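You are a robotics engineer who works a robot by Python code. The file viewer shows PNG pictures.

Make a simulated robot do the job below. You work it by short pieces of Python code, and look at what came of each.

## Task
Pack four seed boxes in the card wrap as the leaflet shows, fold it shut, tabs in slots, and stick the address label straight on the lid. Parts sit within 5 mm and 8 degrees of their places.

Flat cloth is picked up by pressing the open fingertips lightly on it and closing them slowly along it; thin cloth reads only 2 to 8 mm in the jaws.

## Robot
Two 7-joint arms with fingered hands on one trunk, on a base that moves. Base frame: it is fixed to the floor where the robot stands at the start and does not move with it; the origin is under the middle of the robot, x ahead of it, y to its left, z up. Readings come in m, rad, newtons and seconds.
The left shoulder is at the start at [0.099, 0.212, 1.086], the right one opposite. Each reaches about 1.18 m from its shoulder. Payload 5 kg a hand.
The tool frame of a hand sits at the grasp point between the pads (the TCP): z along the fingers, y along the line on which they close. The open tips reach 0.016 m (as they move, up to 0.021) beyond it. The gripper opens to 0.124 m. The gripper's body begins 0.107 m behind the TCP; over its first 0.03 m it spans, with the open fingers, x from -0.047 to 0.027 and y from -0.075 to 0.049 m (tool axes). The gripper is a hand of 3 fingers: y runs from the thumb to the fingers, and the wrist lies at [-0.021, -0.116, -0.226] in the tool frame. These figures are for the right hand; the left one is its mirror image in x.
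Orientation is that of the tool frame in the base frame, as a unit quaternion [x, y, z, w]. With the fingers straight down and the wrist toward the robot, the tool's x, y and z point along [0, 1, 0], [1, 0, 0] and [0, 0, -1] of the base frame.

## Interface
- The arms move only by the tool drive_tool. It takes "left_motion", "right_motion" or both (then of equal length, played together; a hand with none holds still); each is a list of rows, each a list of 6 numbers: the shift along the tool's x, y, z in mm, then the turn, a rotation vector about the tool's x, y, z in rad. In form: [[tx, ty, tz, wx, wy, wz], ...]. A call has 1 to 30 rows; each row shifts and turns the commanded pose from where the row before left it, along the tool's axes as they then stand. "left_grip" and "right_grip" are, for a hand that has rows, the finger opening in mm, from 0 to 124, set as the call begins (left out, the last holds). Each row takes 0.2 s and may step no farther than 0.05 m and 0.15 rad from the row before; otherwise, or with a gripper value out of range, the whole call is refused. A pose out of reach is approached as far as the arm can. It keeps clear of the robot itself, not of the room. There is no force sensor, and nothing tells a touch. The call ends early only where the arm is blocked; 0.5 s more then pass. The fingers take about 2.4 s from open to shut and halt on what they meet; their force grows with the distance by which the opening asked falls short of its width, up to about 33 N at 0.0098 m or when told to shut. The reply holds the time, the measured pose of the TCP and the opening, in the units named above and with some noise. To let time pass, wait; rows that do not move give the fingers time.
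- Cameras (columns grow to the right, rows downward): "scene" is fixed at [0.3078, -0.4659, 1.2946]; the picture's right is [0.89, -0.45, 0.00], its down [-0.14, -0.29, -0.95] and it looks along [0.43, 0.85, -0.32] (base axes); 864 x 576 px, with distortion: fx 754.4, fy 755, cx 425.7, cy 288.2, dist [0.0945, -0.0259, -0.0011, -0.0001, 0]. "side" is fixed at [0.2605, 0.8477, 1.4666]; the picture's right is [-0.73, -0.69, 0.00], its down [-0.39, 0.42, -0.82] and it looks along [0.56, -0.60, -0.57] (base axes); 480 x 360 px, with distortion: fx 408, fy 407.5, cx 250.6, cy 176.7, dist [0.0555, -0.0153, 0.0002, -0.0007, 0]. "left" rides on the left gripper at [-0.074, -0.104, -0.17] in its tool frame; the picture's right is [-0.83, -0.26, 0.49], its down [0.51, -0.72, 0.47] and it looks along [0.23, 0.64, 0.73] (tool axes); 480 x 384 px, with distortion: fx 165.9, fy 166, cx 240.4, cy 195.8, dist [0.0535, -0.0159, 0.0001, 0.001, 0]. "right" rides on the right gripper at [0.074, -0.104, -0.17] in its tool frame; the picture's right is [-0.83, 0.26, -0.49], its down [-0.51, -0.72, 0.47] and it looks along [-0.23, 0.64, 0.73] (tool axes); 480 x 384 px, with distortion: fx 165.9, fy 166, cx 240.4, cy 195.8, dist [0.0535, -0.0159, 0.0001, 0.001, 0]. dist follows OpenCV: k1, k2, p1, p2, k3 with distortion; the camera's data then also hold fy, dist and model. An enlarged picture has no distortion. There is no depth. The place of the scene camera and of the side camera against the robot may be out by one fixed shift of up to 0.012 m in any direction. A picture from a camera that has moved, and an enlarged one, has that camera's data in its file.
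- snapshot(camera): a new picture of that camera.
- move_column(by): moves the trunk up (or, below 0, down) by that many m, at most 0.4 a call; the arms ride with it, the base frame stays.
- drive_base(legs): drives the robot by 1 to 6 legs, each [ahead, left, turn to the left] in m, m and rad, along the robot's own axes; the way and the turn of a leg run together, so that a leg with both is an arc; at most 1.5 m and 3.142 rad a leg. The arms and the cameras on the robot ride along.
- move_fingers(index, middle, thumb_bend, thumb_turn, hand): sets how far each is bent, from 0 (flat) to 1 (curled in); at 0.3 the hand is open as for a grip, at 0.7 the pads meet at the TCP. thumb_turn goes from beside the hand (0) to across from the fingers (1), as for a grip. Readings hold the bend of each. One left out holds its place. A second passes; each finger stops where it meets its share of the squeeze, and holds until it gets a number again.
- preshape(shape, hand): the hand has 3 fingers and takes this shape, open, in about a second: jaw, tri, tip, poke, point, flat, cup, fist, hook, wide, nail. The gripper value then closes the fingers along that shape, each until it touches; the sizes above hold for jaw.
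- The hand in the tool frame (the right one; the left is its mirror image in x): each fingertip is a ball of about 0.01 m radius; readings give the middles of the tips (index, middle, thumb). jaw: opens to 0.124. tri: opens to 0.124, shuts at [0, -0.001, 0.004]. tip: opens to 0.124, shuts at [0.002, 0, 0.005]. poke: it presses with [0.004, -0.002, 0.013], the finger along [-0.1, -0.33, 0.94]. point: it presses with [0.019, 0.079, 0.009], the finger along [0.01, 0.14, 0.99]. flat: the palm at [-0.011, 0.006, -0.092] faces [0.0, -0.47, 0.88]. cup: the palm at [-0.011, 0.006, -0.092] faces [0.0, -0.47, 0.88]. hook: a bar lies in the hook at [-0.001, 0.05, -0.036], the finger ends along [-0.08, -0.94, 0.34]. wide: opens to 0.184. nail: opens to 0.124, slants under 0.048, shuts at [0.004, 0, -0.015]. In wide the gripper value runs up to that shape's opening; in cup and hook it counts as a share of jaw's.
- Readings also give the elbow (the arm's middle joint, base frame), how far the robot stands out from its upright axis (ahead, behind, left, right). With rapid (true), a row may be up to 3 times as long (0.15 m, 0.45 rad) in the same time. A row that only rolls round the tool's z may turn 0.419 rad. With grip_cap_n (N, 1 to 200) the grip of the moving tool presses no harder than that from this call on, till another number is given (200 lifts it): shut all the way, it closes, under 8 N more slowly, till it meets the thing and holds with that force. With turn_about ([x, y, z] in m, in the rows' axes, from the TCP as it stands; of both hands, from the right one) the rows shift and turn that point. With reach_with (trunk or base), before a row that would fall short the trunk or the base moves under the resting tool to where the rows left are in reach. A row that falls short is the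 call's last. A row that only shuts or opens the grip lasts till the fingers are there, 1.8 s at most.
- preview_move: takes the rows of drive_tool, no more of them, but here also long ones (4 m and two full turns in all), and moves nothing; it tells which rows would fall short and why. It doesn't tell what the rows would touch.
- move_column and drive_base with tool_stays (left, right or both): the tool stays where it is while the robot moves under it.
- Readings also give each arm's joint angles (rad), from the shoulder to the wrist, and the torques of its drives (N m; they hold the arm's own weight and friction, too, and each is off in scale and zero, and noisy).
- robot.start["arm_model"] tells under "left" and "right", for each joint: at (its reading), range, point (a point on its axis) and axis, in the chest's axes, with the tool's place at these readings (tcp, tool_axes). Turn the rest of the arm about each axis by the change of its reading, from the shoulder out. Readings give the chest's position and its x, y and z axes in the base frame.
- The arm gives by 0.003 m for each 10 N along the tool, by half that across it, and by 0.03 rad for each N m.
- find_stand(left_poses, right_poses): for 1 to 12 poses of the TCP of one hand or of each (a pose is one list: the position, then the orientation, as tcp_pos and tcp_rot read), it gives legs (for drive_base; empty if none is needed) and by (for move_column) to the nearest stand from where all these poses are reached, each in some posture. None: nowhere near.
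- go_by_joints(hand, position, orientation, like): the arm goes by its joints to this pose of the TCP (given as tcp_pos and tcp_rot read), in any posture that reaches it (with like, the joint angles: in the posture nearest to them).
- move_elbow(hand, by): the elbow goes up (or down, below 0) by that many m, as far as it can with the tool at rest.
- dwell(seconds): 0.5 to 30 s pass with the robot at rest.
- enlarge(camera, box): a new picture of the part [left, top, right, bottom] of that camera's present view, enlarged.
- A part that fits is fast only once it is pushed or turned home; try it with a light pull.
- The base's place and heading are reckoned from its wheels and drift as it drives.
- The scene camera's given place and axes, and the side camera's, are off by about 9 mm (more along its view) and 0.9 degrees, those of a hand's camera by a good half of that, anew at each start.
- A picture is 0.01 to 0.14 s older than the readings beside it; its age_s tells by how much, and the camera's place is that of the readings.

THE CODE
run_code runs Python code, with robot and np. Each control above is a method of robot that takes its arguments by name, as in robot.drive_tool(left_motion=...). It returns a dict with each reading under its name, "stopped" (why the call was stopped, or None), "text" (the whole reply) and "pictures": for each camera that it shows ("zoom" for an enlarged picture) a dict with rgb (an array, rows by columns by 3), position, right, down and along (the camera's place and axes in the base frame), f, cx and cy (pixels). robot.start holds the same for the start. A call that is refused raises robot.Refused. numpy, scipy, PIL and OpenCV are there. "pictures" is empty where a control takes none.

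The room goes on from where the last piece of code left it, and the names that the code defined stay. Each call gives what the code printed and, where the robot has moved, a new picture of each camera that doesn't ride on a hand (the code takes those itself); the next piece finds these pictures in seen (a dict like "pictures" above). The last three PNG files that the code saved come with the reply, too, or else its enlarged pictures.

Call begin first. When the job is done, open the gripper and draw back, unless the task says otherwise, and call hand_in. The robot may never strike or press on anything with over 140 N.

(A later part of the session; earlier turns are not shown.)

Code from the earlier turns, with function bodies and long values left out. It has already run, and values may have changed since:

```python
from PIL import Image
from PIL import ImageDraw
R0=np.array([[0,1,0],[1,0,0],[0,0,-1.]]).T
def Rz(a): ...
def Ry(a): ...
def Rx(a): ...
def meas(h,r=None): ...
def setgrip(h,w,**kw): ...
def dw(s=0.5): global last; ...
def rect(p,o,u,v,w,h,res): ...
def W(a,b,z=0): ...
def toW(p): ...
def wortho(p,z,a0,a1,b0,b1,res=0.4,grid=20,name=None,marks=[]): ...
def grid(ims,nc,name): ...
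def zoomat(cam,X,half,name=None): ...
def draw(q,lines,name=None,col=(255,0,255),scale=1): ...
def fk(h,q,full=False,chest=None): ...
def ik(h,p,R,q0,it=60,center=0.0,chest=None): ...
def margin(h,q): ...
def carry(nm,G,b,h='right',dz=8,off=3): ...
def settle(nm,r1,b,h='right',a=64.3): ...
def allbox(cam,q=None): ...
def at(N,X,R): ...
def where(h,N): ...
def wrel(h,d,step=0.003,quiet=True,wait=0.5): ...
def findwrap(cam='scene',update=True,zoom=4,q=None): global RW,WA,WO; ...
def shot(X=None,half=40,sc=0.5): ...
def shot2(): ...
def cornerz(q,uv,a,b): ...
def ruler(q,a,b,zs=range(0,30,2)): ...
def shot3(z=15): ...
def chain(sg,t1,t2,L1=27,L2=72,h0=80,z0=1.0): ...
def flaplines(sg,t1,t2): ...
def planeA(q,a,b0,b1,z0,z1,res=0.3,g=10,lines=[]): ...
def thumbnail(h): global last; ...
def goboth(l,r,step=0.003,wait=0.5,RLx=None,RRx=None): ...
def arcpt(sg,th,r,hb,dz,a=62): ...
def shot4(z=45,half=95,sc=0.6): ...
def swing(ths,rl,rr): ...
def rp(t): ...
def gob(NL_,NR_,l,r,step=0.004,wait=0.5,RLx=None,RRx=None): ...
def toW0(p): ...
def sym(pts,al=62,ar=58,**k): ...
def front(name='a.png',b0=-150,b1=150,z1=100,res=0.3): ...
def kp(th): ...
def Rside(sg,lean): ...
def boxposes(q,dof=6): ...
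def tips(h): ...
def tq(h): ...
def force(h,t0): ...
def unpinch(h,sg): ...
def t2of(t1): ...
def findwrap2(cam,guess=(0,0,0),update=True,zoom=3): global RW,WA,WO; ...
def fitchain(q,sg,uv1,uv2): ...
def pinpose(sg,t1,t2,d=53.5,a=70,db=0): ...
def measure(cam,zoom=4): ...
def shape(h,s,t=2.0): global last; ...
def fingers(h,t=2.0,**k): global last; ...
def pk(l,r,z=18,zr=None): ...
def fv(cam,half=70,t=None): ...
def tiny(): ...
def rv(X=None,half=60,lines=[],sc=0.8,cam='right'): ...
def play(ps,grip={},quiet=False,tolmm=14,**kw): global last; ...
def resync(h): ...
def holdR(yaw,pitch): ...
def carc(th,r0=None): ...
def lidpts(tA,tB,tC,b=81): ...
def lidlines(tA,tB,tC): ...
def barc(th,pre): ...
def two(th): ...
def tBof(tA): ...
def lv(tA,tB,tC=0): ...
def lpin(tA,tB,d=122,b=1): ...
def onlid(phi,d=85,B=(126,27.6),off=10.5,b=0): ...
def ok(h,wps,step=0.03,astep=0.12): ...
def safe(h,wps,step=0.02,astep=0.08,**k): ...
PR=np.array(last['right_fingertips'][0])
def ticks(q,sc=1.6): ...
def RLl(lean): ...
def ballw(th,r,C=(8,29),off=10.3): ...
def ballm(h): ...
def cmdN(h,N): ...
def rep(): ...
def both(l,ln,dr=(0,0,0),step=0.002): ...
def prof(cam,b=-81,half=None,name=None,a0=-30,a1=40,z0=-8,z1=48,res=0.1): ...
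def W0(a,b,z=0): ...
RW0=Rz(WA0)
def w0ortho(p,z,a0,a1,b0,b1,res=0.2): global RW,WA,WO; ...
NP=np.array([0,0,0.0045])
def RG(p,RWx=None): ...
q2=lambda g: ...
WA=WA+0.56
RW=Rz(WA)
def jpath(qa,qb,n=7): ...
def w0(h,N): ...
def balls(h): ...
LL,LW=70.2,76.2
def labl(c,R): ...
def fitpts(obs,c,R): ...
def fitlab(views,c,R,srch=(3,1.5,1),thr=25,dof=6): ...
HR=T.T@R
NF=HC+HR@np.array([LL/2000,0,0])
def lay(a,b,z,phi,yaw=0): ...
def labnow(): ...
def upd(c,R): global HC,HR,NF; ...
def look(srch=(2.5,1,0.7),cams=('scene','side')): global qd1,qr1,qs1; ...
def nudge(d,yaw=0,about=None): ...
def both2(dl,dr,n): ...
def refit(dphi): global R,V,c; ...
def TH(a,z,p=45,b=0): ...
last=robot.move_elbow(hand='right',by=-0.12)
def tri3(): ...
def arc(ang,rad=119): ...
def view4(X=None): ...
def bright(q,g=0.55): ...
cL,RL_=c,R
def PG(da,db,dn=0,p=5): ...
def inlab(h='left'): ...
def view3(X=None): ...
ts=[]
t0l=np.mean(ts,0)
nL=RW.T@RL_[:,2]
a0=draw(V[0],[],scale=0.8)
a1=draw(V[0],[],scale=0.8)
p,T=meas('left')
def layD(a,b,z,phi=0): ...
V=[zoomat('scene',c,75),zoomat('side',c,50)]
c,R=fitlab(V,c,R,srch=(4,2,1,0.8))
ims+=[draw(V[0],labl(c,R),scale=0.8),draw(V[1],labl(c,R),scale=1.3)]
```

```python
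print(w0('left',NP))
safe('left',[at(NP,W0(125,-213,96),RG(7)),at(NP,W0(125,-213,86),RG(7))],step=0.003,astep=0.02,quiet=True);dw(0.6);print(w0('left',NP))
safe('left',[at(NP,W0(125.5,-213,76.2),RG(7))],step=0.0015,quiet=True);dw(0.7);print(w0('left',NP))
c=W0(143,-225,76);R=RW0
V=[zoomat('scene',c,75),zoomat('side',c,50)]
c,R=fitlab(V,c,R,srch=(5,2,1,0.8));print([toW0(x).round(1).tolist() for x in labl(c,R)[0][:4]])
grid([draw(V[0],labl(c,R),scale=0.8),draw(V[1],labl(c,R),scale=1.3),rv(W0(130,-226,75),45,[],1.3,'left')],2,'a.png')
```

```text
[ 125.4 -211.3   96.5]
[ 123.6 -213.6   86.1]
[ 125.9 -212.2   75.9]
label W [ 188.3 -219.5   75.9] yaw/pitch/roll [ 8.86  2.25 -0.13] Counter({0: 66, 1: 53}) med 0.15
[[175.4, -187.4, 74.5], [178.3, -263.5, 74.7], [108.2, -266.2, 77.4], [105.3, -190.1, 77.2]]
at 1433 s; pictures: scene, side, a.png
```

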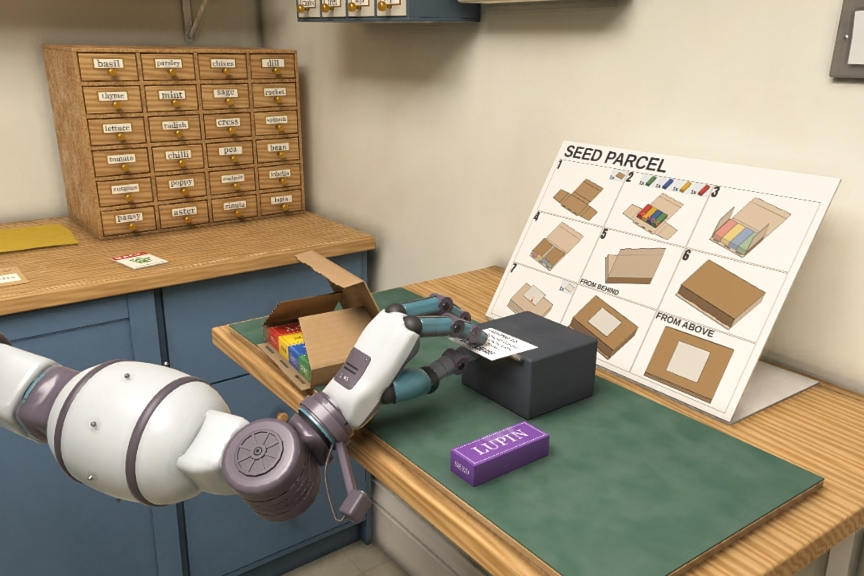

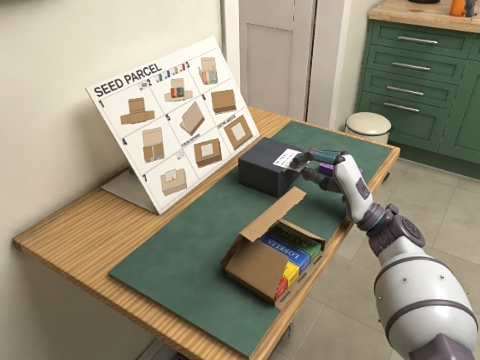

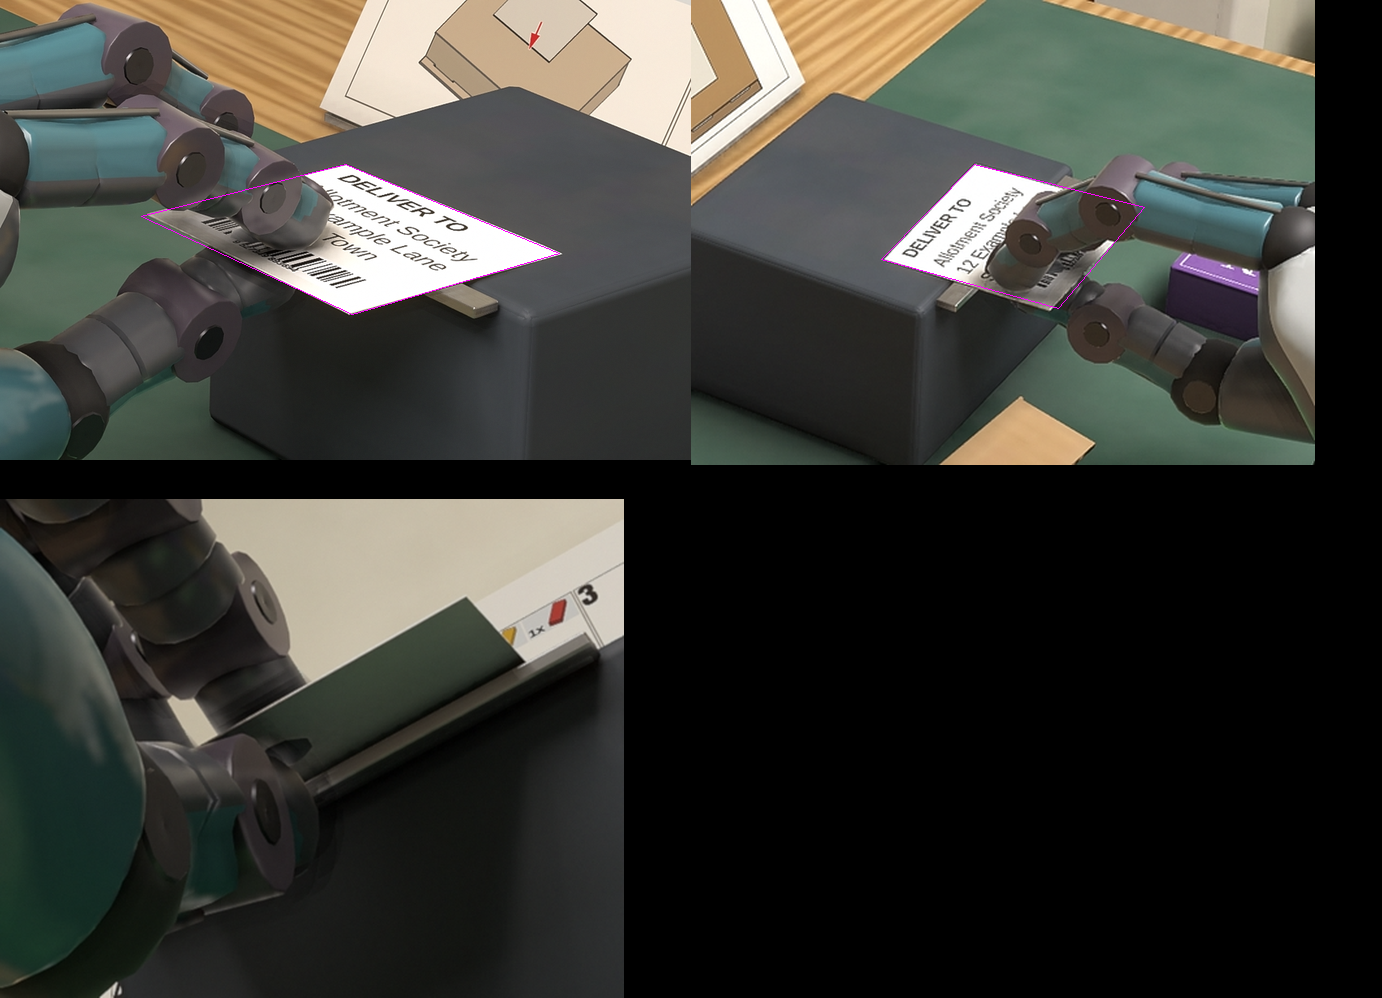

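```python
setgrip('left',9,grip_cap_n=7);dw(1.5);print(tips('left'))
V=[zoomat('scene',c,75),zoomat('side',c,50)]
c,R=fitlab(V,c,R,srch=(5,2,1,0.8));print([toW0(x).round(1).tolist() for x in labl(c,R)[0][:4]])
grid([draw(V[0],labl(c,R),scale=0.8),draw(V[1],labl(c,R),scale=1.3),rv(W0(130,-226,75),45,[],1.3,'left')],2,'a.png')
```

```text
left t=1434.7 pos [0.7045 0.2154 0.9671] err mm [-0.1  0.3 -0.8] deg [ 0.2 -0.2 -0.3] w 0.009 q [ 0.63  0.74 -0.84  1.96  1.61  1.15 -1.25]
[[-7.7, 14.2, 5.6], [16.3, 14.9, 5.1], [0.0, -15.7, 2.4]]
label W [ 189.5 -218.8   75.2] yaw/pitch/roll [ 7.09 -0.16  0.12] Counter({0: 71, 1: 59}) med 0.05
[[177.9, -187.9, 75.3], [178.4, -264.1, 75.2], [108.3, -264.6, 75.0], [107.7, -188.4, 75.1]]
at 1436 s; pictures: scene, side, a.png
```

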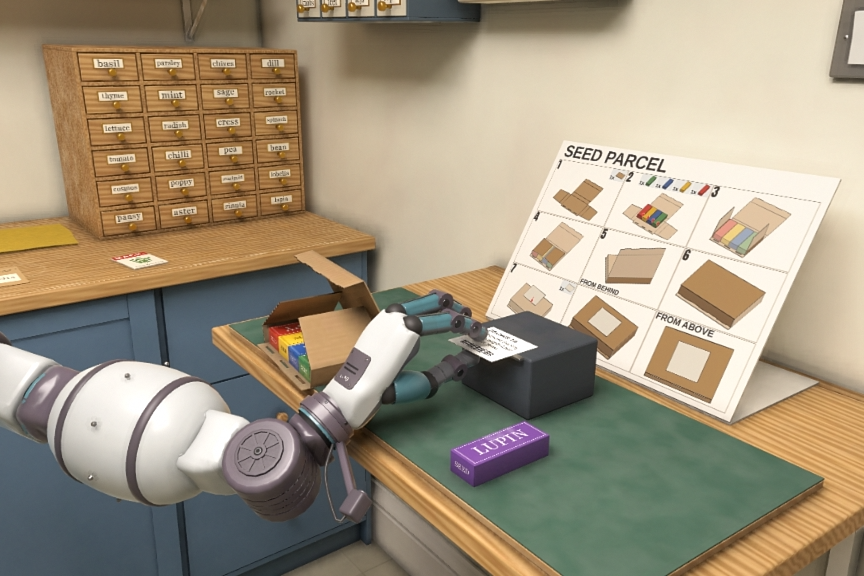

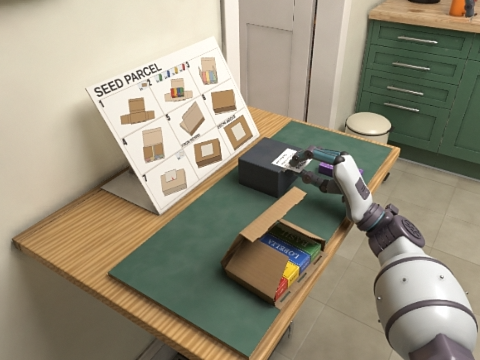

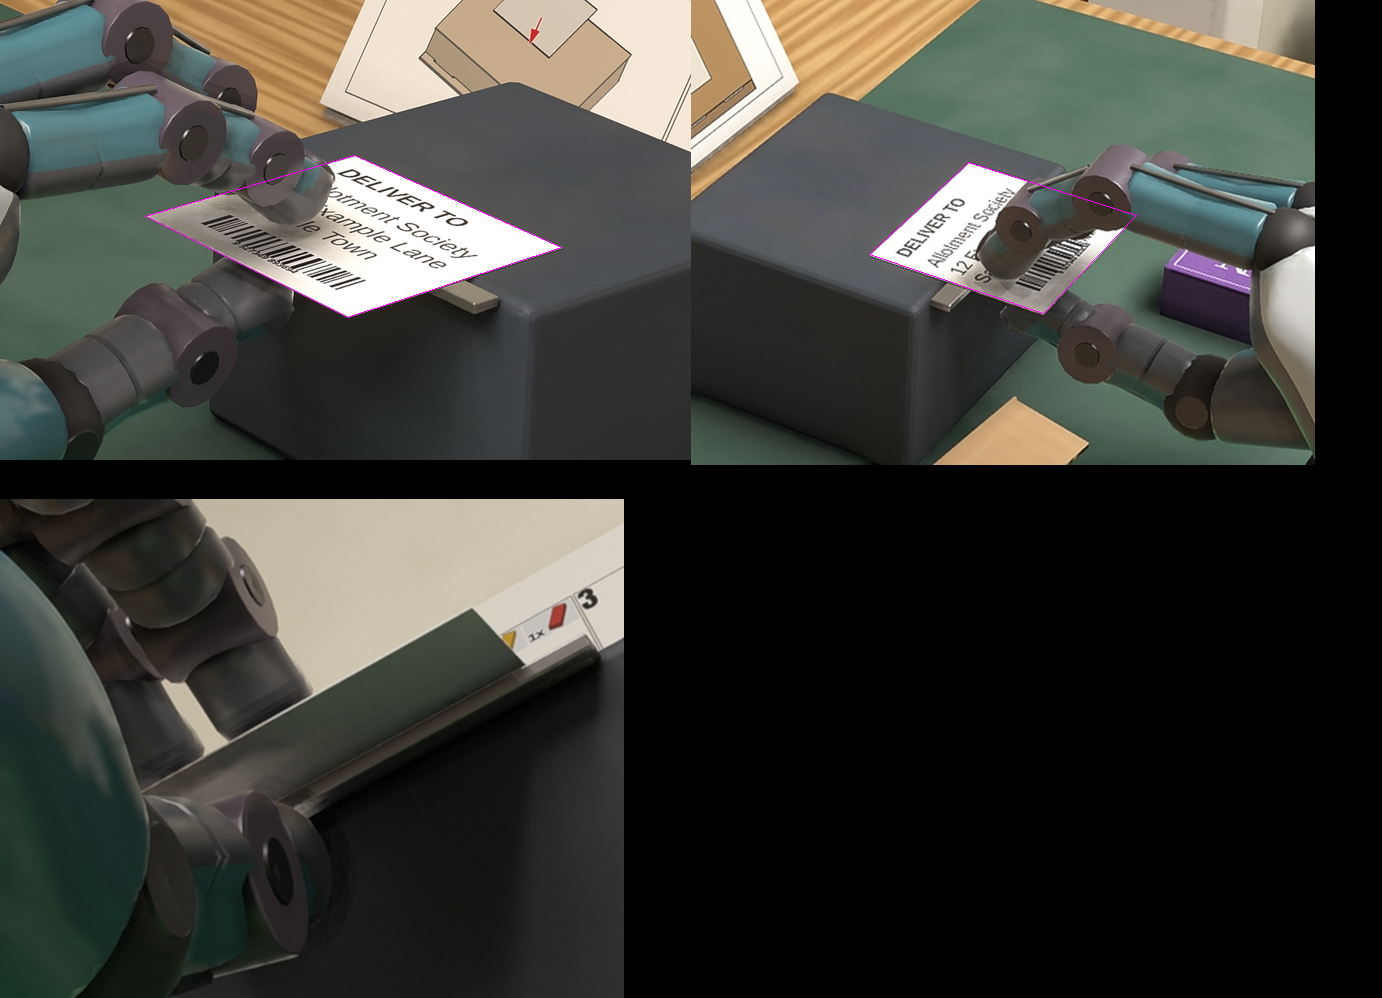

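```python
setgrip('left',26);dw(0.8)
safe('left',[at(NP,W0(85,-213,77),RG(8)),at(NP,W0(70,-213,130),RG(15)),at(NP,W0(60,-215,200),RG(40))],step=0.008,astep=0.05);dw(0.6)
qs2=zoomat('scene',W(25,0,10),85);qd2=zoomat('side',W(25,0,10),60)
grid([wortho(x,2,-15,35,-95,95,0.15,10) for x in (qs2,qd2)],1,'a.png')
```

```text
left t=1437.0 pos [0.7044 0.2153 0.967 ] err mm [-0.2  0.2 -0.9] deg [ 0.2 -0.2 -0.3] w 0.0252 q [ 0.63  0.74 -0.84  1.96  1.61  1.15 -1.25]
left t=1442.8 pos [0.6418 0.2028 1.0938] err mm [ 0.3  1.1 -0.3] deg [ 0.2  0.1 -0.2] w 0.0253 q [ 0.78  0.82 -0.66  2.5   2.72  1.4  -2.04]
at 1443 s; pictures: scene, side, a.png
```

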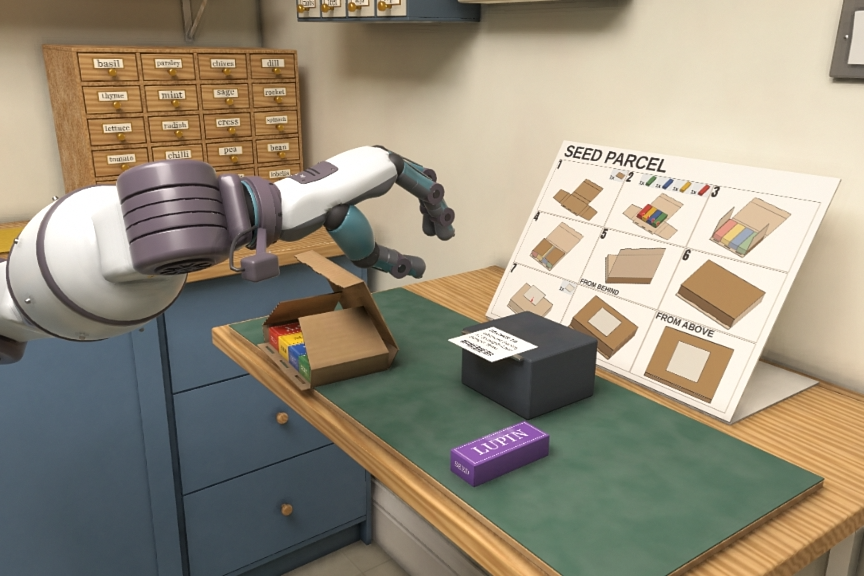

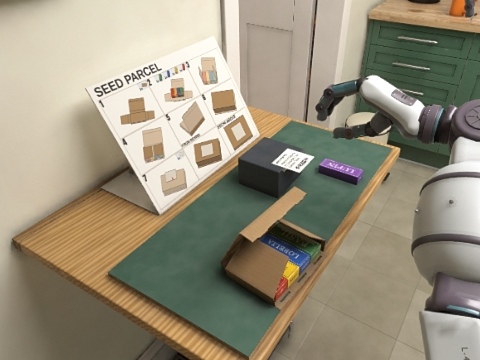

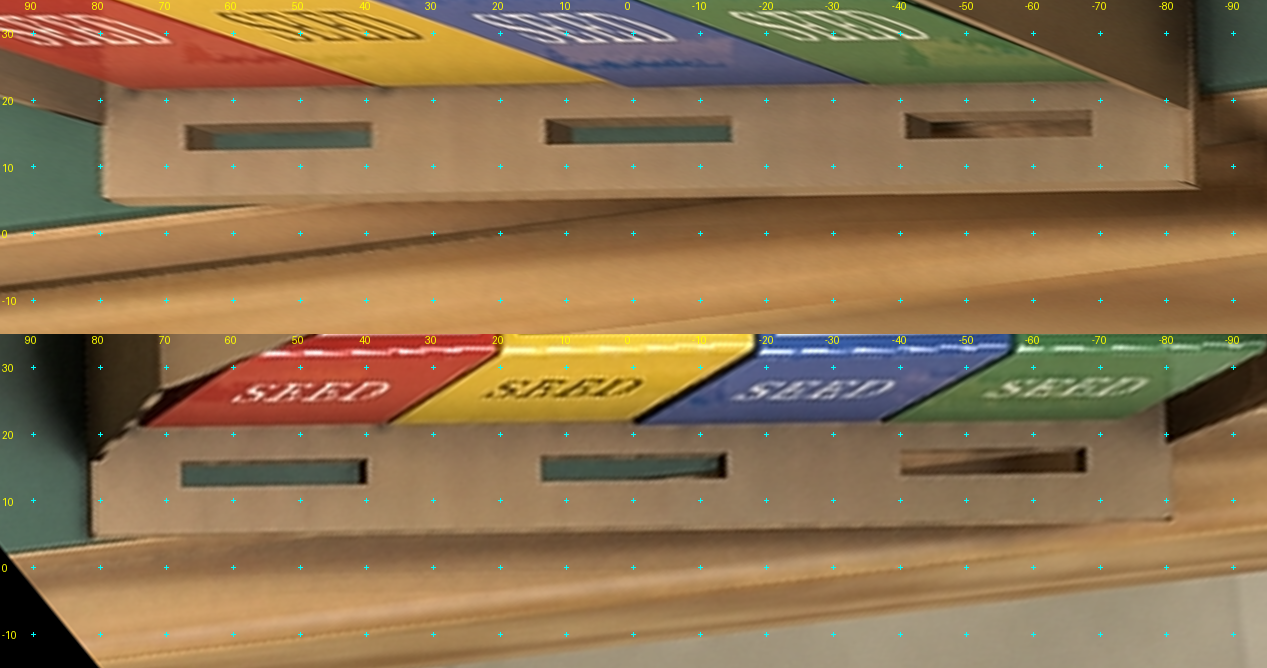

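```python
WO=W(6.25,-0.5,0);WA=WA+0.82;RW=Rz(WA);print(WO,WA)
RA=RW@Ry(12)@Rz(90)@Ry(-25)@R0
def RF(p=30,roll=85): return RW@Ry(p)@Rx(roll)@Ry(-90)@R0
def FP(a,z,p=30,b=0): return at(NP,W(a,b,z),RF(p))
wps=[at(NP,W(40,-150,150),RW@Ry(30)@Rx(25)@Ry(-90)@R0),at(NP,W(5,-50,130),RW@Ry(30)@Rx(65)@Ry(-90)@R0),FP(0,100)]
print(ok('left',wps+[FP(25,85),FP(25,36),FP(-30,45)],0.04,0.14)[:400])
q=np.array(last['left_joint angles'])
for g in wps+[FP(25,85),FP(25,36),FP(-30,45)]:
    q,e=ik('left',g[0],g[1],q);print(q.round(2),round(e,4),[toW(x).round(0).tolist() for x in fk('left',q,True)[2][[3,5]]])
```

```text
[0.532  0.4124 0.8912] 4.419472978135048
left hand would fall short: row 1, 2, 3 (row 1: joint 4 at its end (1 is at the shoulder); short by 0.009 m and 0.052 rad; another posture of the arm reaches the last pose; with reach_with the robot looks for a place from which the rows are in reach)
[ 0.46  1.37 -0.67  2.48  2.27  0.89 -1.64] 0.0063 [[-415.0, 296.0, 278.0], [-203.0, -79.0, 177.0]]
[ 0.39  1.92 -0.75  2.41  1.77  0.65 -1.32] 0.0 [[-423.0, 290.0, 534.0], [-209.0, 64.0, 219.0]]
[ 0.35  2.01 -0.77  2.31  1.45  0.53 -1.23] 0.0 [[-417.0, 275.0, 573.0], [-194.0, 117.0, 225.0]]
[ 0.31  1.94 -0.69  2.25  1.44  0.47 -1.22] 0.0 [[-411.0, 286.0, 540.0], [-169.0, 117.0, 210.0]]
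[ 0.26  1.82 -0.67  2.2   1.41  0.44 -1.29] 0.0 [[-409.0, 301.0, 484.0], [-169.0, 117.0, 161.0]]
[ 0.28  1.93 -0.82  2.29  1.45  0.59 -1.36] 0.0 [[-409.0, 288.0, 534.0], [-224.0, 117.0, 170.0]]
at 1443 s; pictures: scene, side
```

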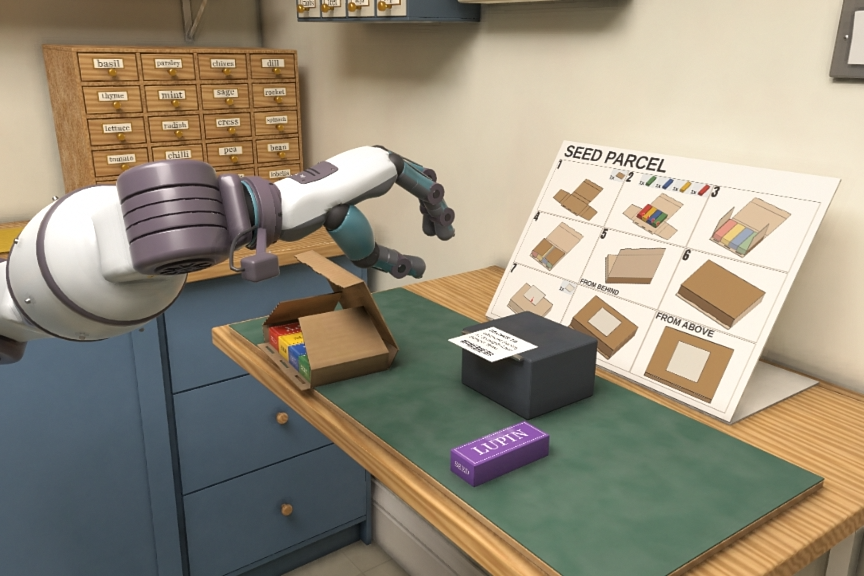

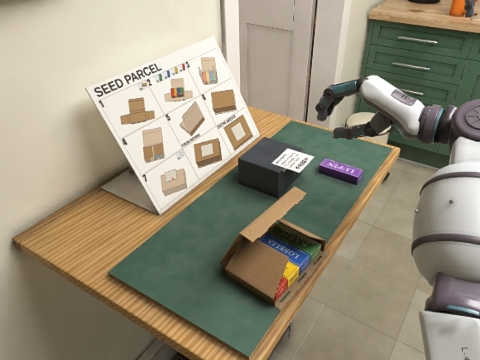

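```python
wps=[at(NP,W0(72,-215,150),RG(18)),at(NP,W(30,-130,135),RW@Ry(15)@Rx(35)@Ry(-90)@R0),at(NP,W(5,-50,130),RW@Ry(24)@Rx(68)@Ry(-90)@R0),FP(0,105)]
safe('left',wps,0.015,0.06);setgrip('left',62);dw(1.5);resync('left')
safe('left',[FP(24,90)],0.006);dw(0.6)
print([toW(b[0]).round(1).tolist() for b in balls('left')],last['left_elbow'])
V=view3(W(50,0,60))
```

```text
left t=1451.1 pos [0.5271 0.4134 1.0002] err mm [-1.1  1.3  1.8] deg [ 0.2 -0.  -0.2] w 0.0256 q [ 0.31  2.05 -0.75  2.31  1.46  0.56 -1.23]
left t=1452.3 pos [0.5271 0.4132 1.0002] err mm [-1.1  1.1  1.8] deg [ 0.1 -0.1 -0.1] w 0.06 q [ 0.31  2.05 -0.75  2.31  1.47  0.56 -1.23]
resync left [ 0.7 -0.6 -1.6]
left t=1455.8 pos [0.5521 0.4132 0.9844] err mm [ 0.  -0.7  1. ] deg [ 0.1 -0.1 -0.1] w 0.06 q [ 0.28  1.97 -0.67  2.26  1.46  0.5  -1.23]
[[22.2, -40.9, 87.2], [33.8, -39.0, 107.4], [20.9, 41.9, 88.8]] [0.107, 0.6602, 1.446]
at 1456 s; pictures: scene, side, a.png
```

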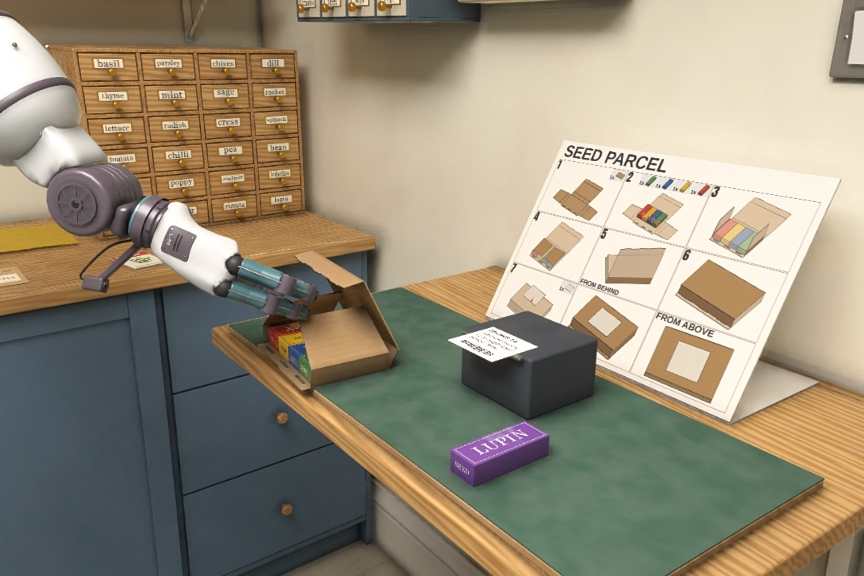

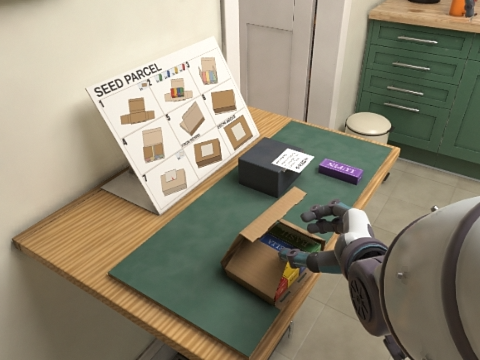

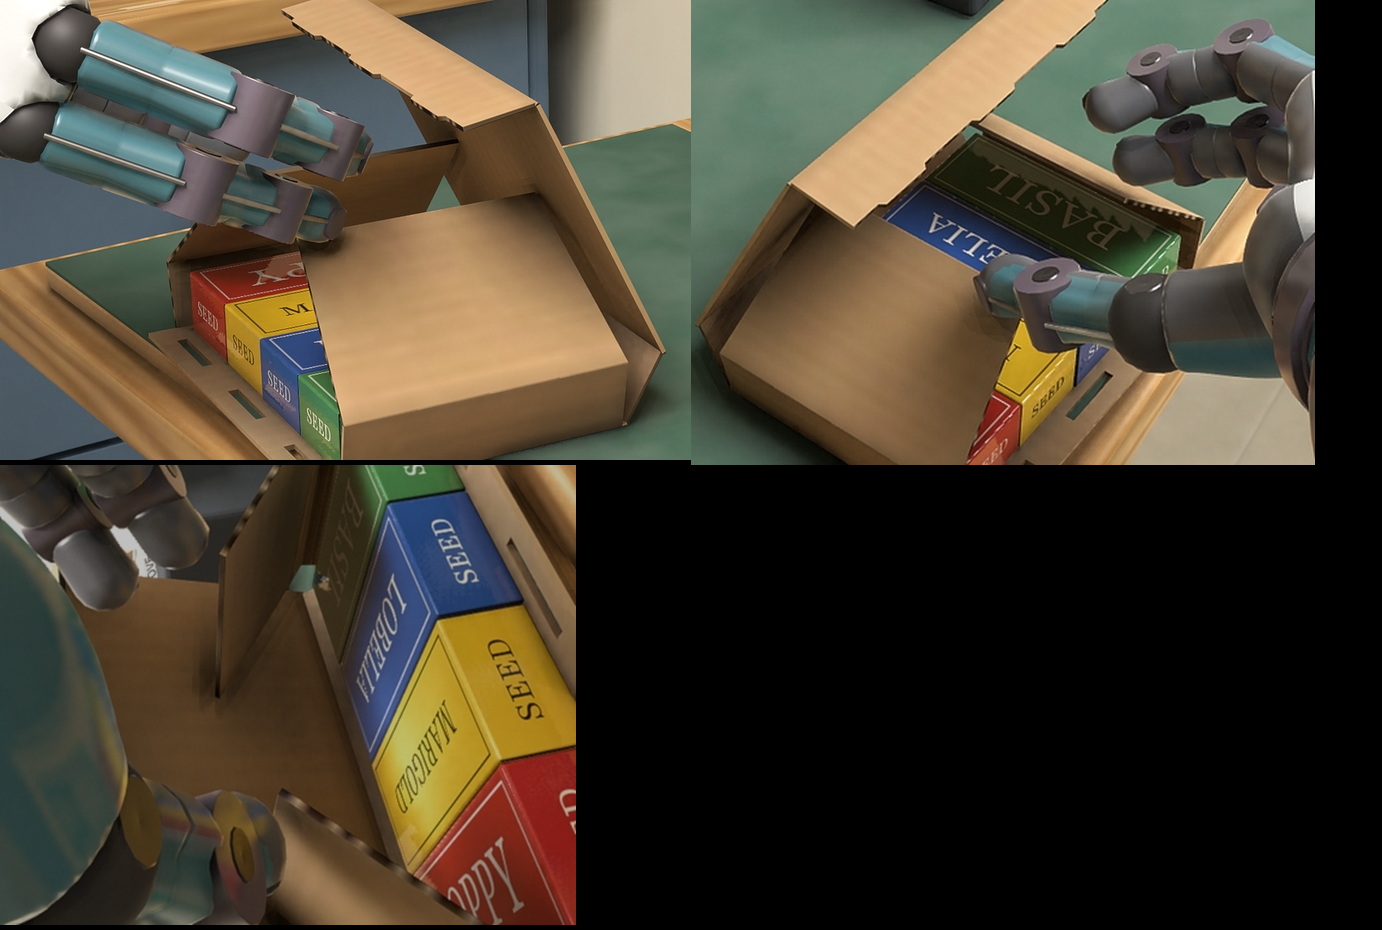

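```python
safe('left',[FP(28,75),FP(28,58)],step=0.003,quiet=True);dw(0.6)
a0=draw(zoomat('scene',W(55,0,60),95),[],scale=0.8)
safe('left',[FP(28,43)],step=0.003,quiet=True);dw(1.0)
print([toW(b[0]).round(1).tolist() for b in balls('left')])
V=view3(W(50,0,55));a0.save('b.png')
```

```text
[[26.4, -41.3, 39.2], [37.8, -38.2, 61.0], [24.9, 42.6, 42.8]]
at 1462 s; pictures: scene, side, a.png, b.png
```

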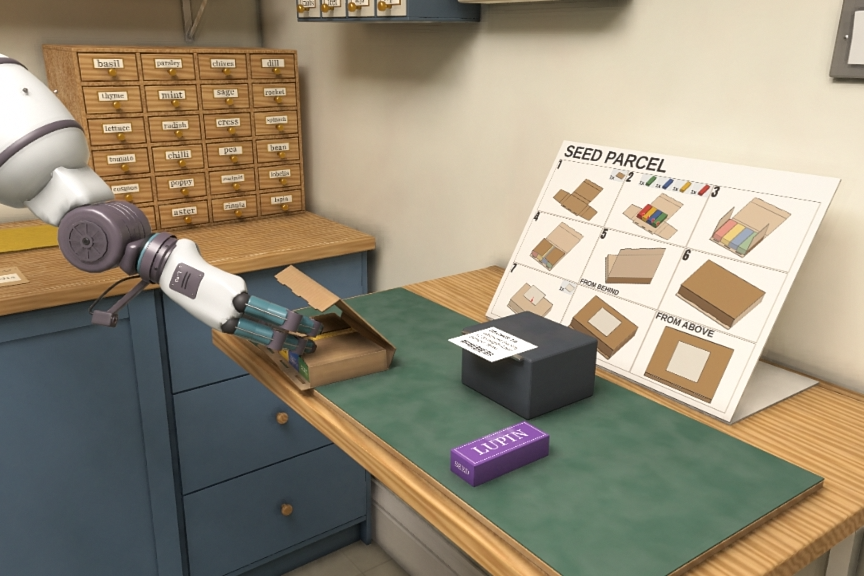

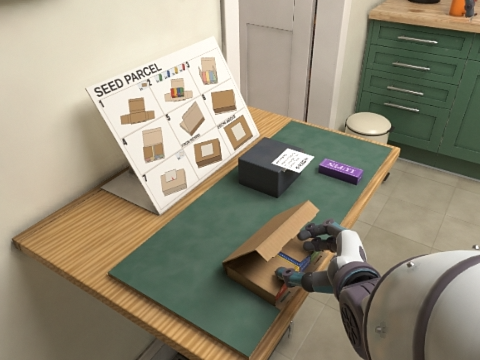

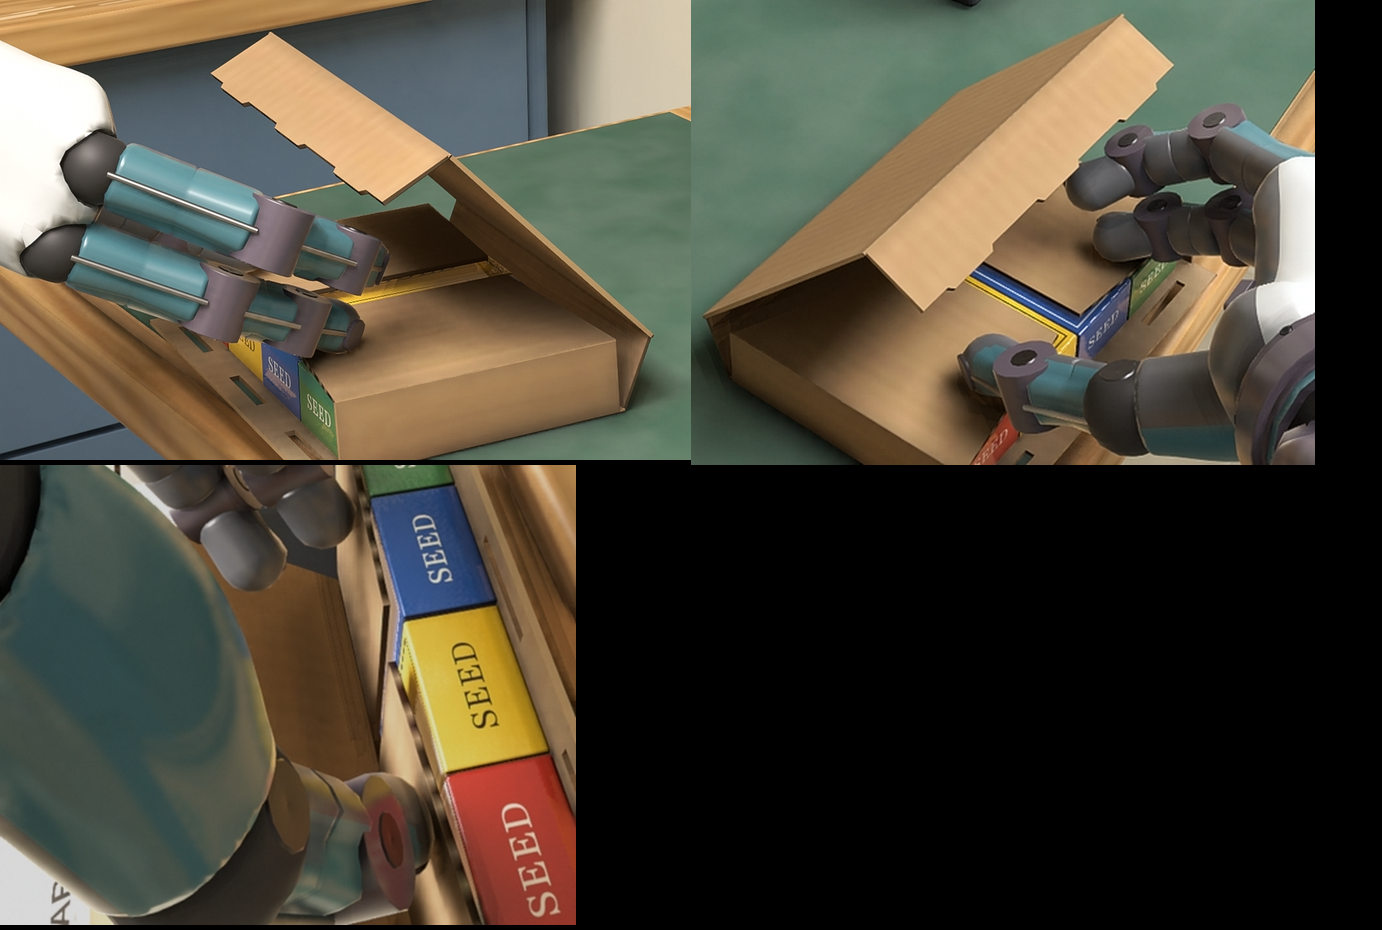

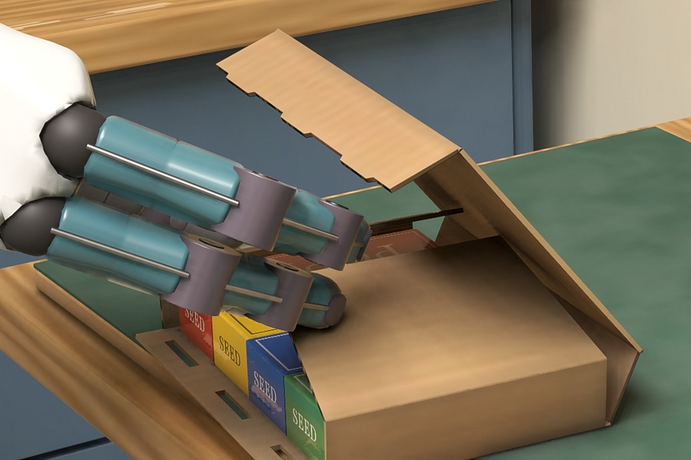

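```python
wrel('left',[0,0,-3],step=0.0015)
q=zoomat('scene',W(70,-81,60),100)
def prof2(q,b=-81,a0=-30,a1=160,z0=-8,z1=130,res=0.22):
    im=rect(q,W(a0,b,z1),RW[:,0],np.array([0,0,-1.]),(a1-a0)/1000,(z1-z0)/1000,res/1000);I=Image.fromarray(im);d=ImageDraw.Draw(I)
    for x in range(-30,a1,10):
        c_=(x-a0)/res;d.text((c_-6,0),'%d'%x,fill=(255,255,0))
        for z in range(0,z1,10): r=(z1-z)/res;d.line([(c_-2,r),(c_+2,r)],fill=(0,255,255));d.line([(c_,r-2),(c_,r+2)],fill=(0,255,255))
    for z in range(0,z1,10): d.text((0,(z1-z)/res-5),'%d'%z,fill=(255,255,0))
    return I
prof2(q).save('b.png')
safe('right',[(np.array([0.66,-0.1,1.22]),Rz(30)@R0),at(PR,W(150,-130,220),RW@Rz(75)@Ry(-15)@R0),at(PR,W(160,-20,130),RA)],0.03,0.1);resync('right')
safe('right',[at(PR,W(155,0,60),RA)],0.01);resync('right');print(last['right_elbow'],where('right',PR))
_,_,ps,ax=fk('right',last['right_joint angles'],True);print([toW0(p).round(0).tolist() for p in ps[3:]],toW0(meas('right')[0]+meas('right')[1]@np.array([0.074,-0.104,-0.17])))
grid([draw(zoomat('side',W(100,-40,70),95),[],scale=1.4),rv(W(90,0,50),110,[],1.4,'right')],2,'a.png')
```

```text
right t=1470.7 pos [0.6989 0.4043 1.0232] err mm [1.1 2.1 0.4] deg [0.1 0.4 0.1] w 0.0 q [ 1.72 -0.04 -1.4   1.05  2.14 -0.84 -0.81]
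resync right [-1.  -2.9 -0.9]
right t=1473.9 pos [0.6914 0.4215 0.9526] err mm [ 0.1 -0.3 -0.2] deg [-0.2 -0.1  0.1] w 0.0 q [ 1.66 -0.08 -1.46  0.98  2.19 -0.79 -0.92]
resync right [ 0.5  0.5 -0. ]
[0.5085, -0.1361, 1.1413] [155.   -0.2  59.9]
[[-131.0, -526.0, 251.0], [-15.0, -440.0, 230.0], [178.0, -211.0, 210.0], [178.0, -162.0, 185.0]] [  78.9303 -167.299   185.2808]
at 1475 s; pictures: scene, side, b.png, a.png
```

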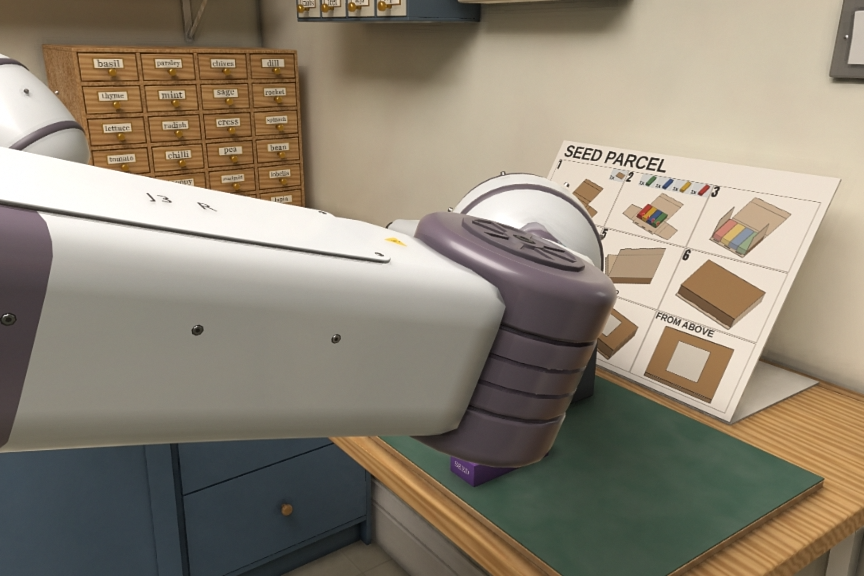

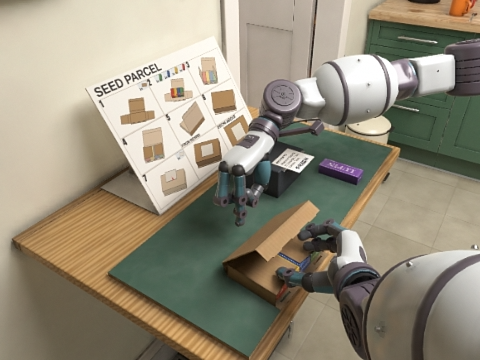

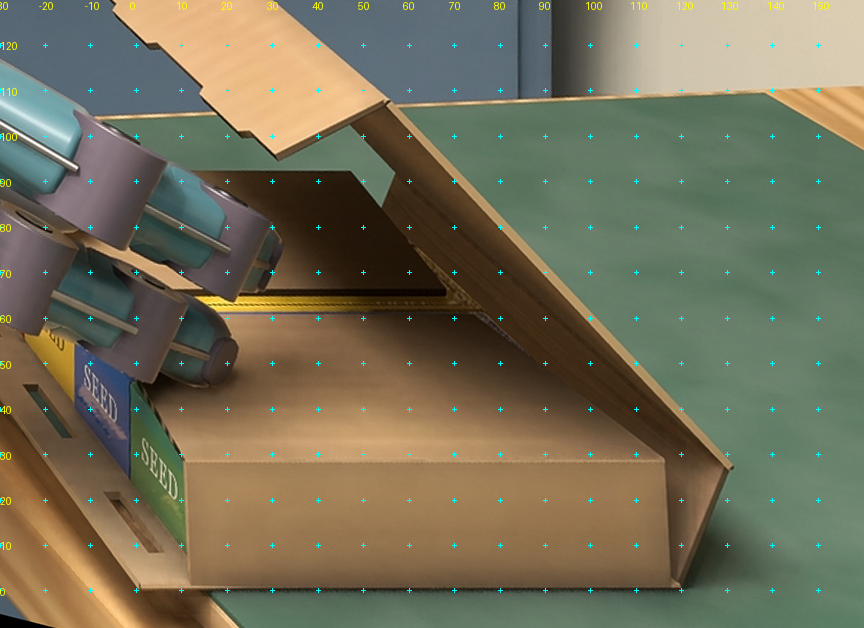

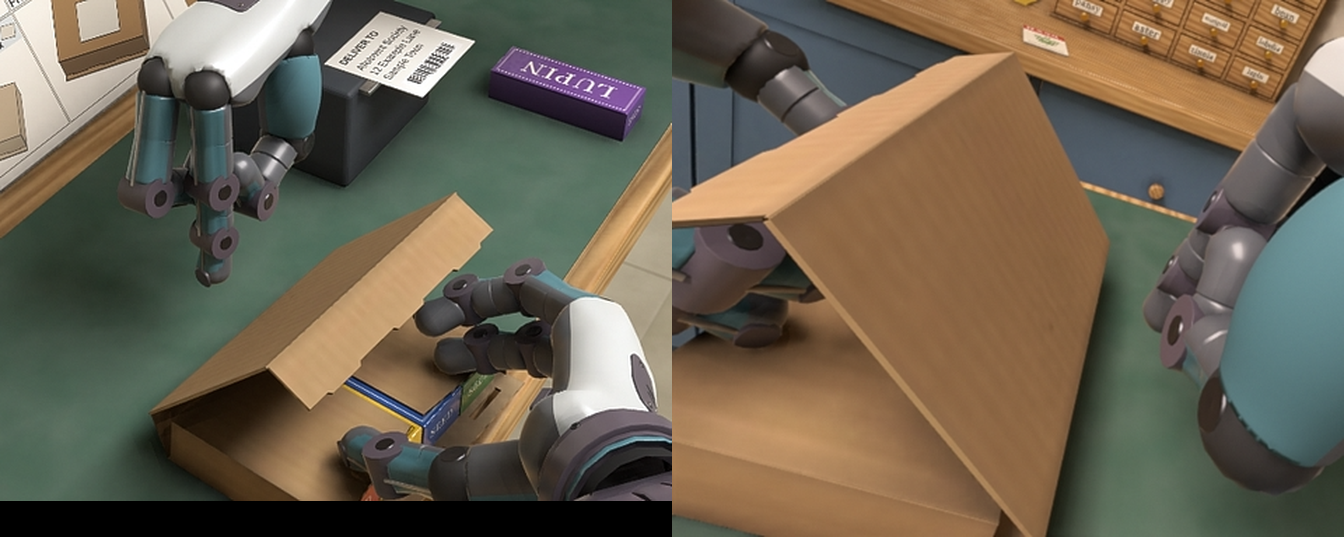

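```python
safe('right',[at(PR,W(147,0,34),RA)],0.006,quiet=True);dw(0.5);print(where('right',PR))
ts=[]
for i in range(3): dw(0.5);ts.append(tq('right'))
t0r=np.mean(ts,0)
for a_,z_ in [(139,34),(133.5,35.5),(129,37.3),(125.5,38.5)]:
    safe('right',[at(PR,W(a_,0,z_),RA)],0.002,quiet=True);dw(0.5);print(where('right',PR),force('right',t0r))
grid([draw(zoomat('side',W(70,20,45),60),[],scale=1.4),rv(W(75,-40,45),100,[],1.4,'right')],2,'a.png')
```

```text
[147.2  -0.5  32.5]
[137.9  -1.1  33.4] [-0.2 -0.6  0. ]
[133.9  -0.   34.7] [ 1.5 -0.8  1.5]
[130.   -1.   38.3] [ 2.  -0.8  0.9]
[127.5  -0.9  38.5] [ 2.8  1.1 -0. ]
at 1484 s; pictures: scene, side, a.png
```

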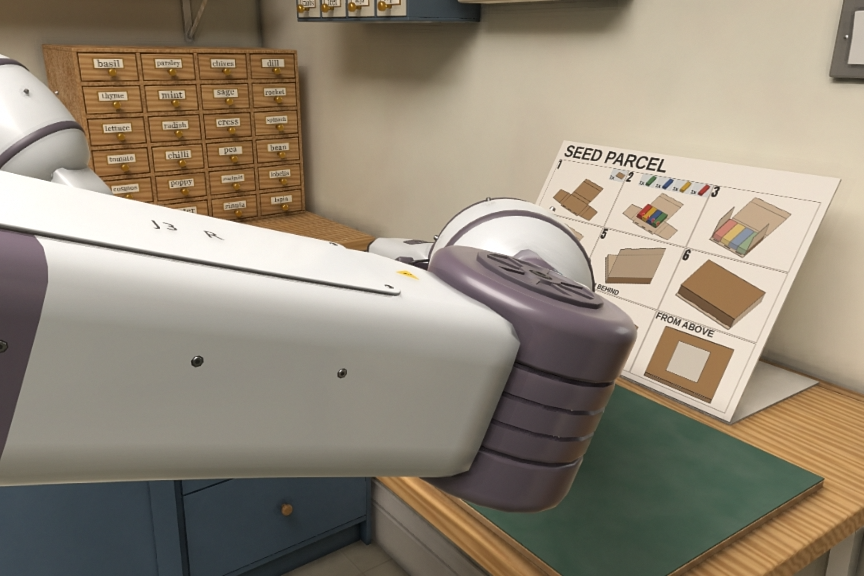

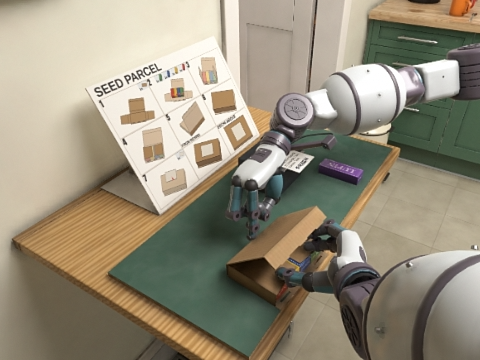

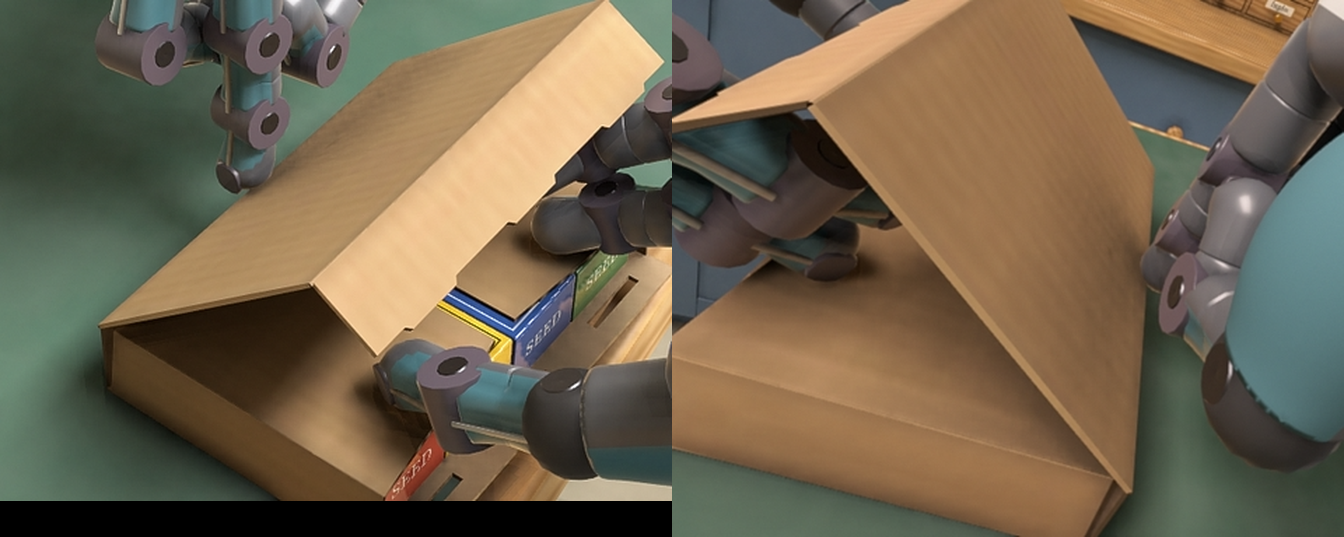

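```python
for a_,z_ in [(123,38),(122,36),(121.5,34),(121,32),(120.7,30.5)]:
    safe('right',[at(PR,W(a_,0,z_),RA)],0.001,quiet=True);dw(0.5);f=force('right',t0r);print(where('right',PR),f)
    if f[2]>9: break
qd=zoomat('side',W(110,81,15),32)
grid([prof2(qd,b=81,a0=70,a1=150,z0=-10,z1=60,res=0.12),rv(W(75,-40,45),100,[],1.4,'right')],2,'a.png')
```

```text
[123.3  -1.4  38.3] [ 1.7 -1.2  1.1]
[123.2  -1.3  37.3] [ 3.7 -1.5  2.7]
[123.3  -2.3  36.9] [ 1.5 -2.3  5.6]
[123.   -2.3  36.7] [ 3.9 -0.7  8. ]
[122.9  -2.8  36.5] [ 3.9 -0.6 10.3]
at 1492 s; pictures: scene, side, a.png
```

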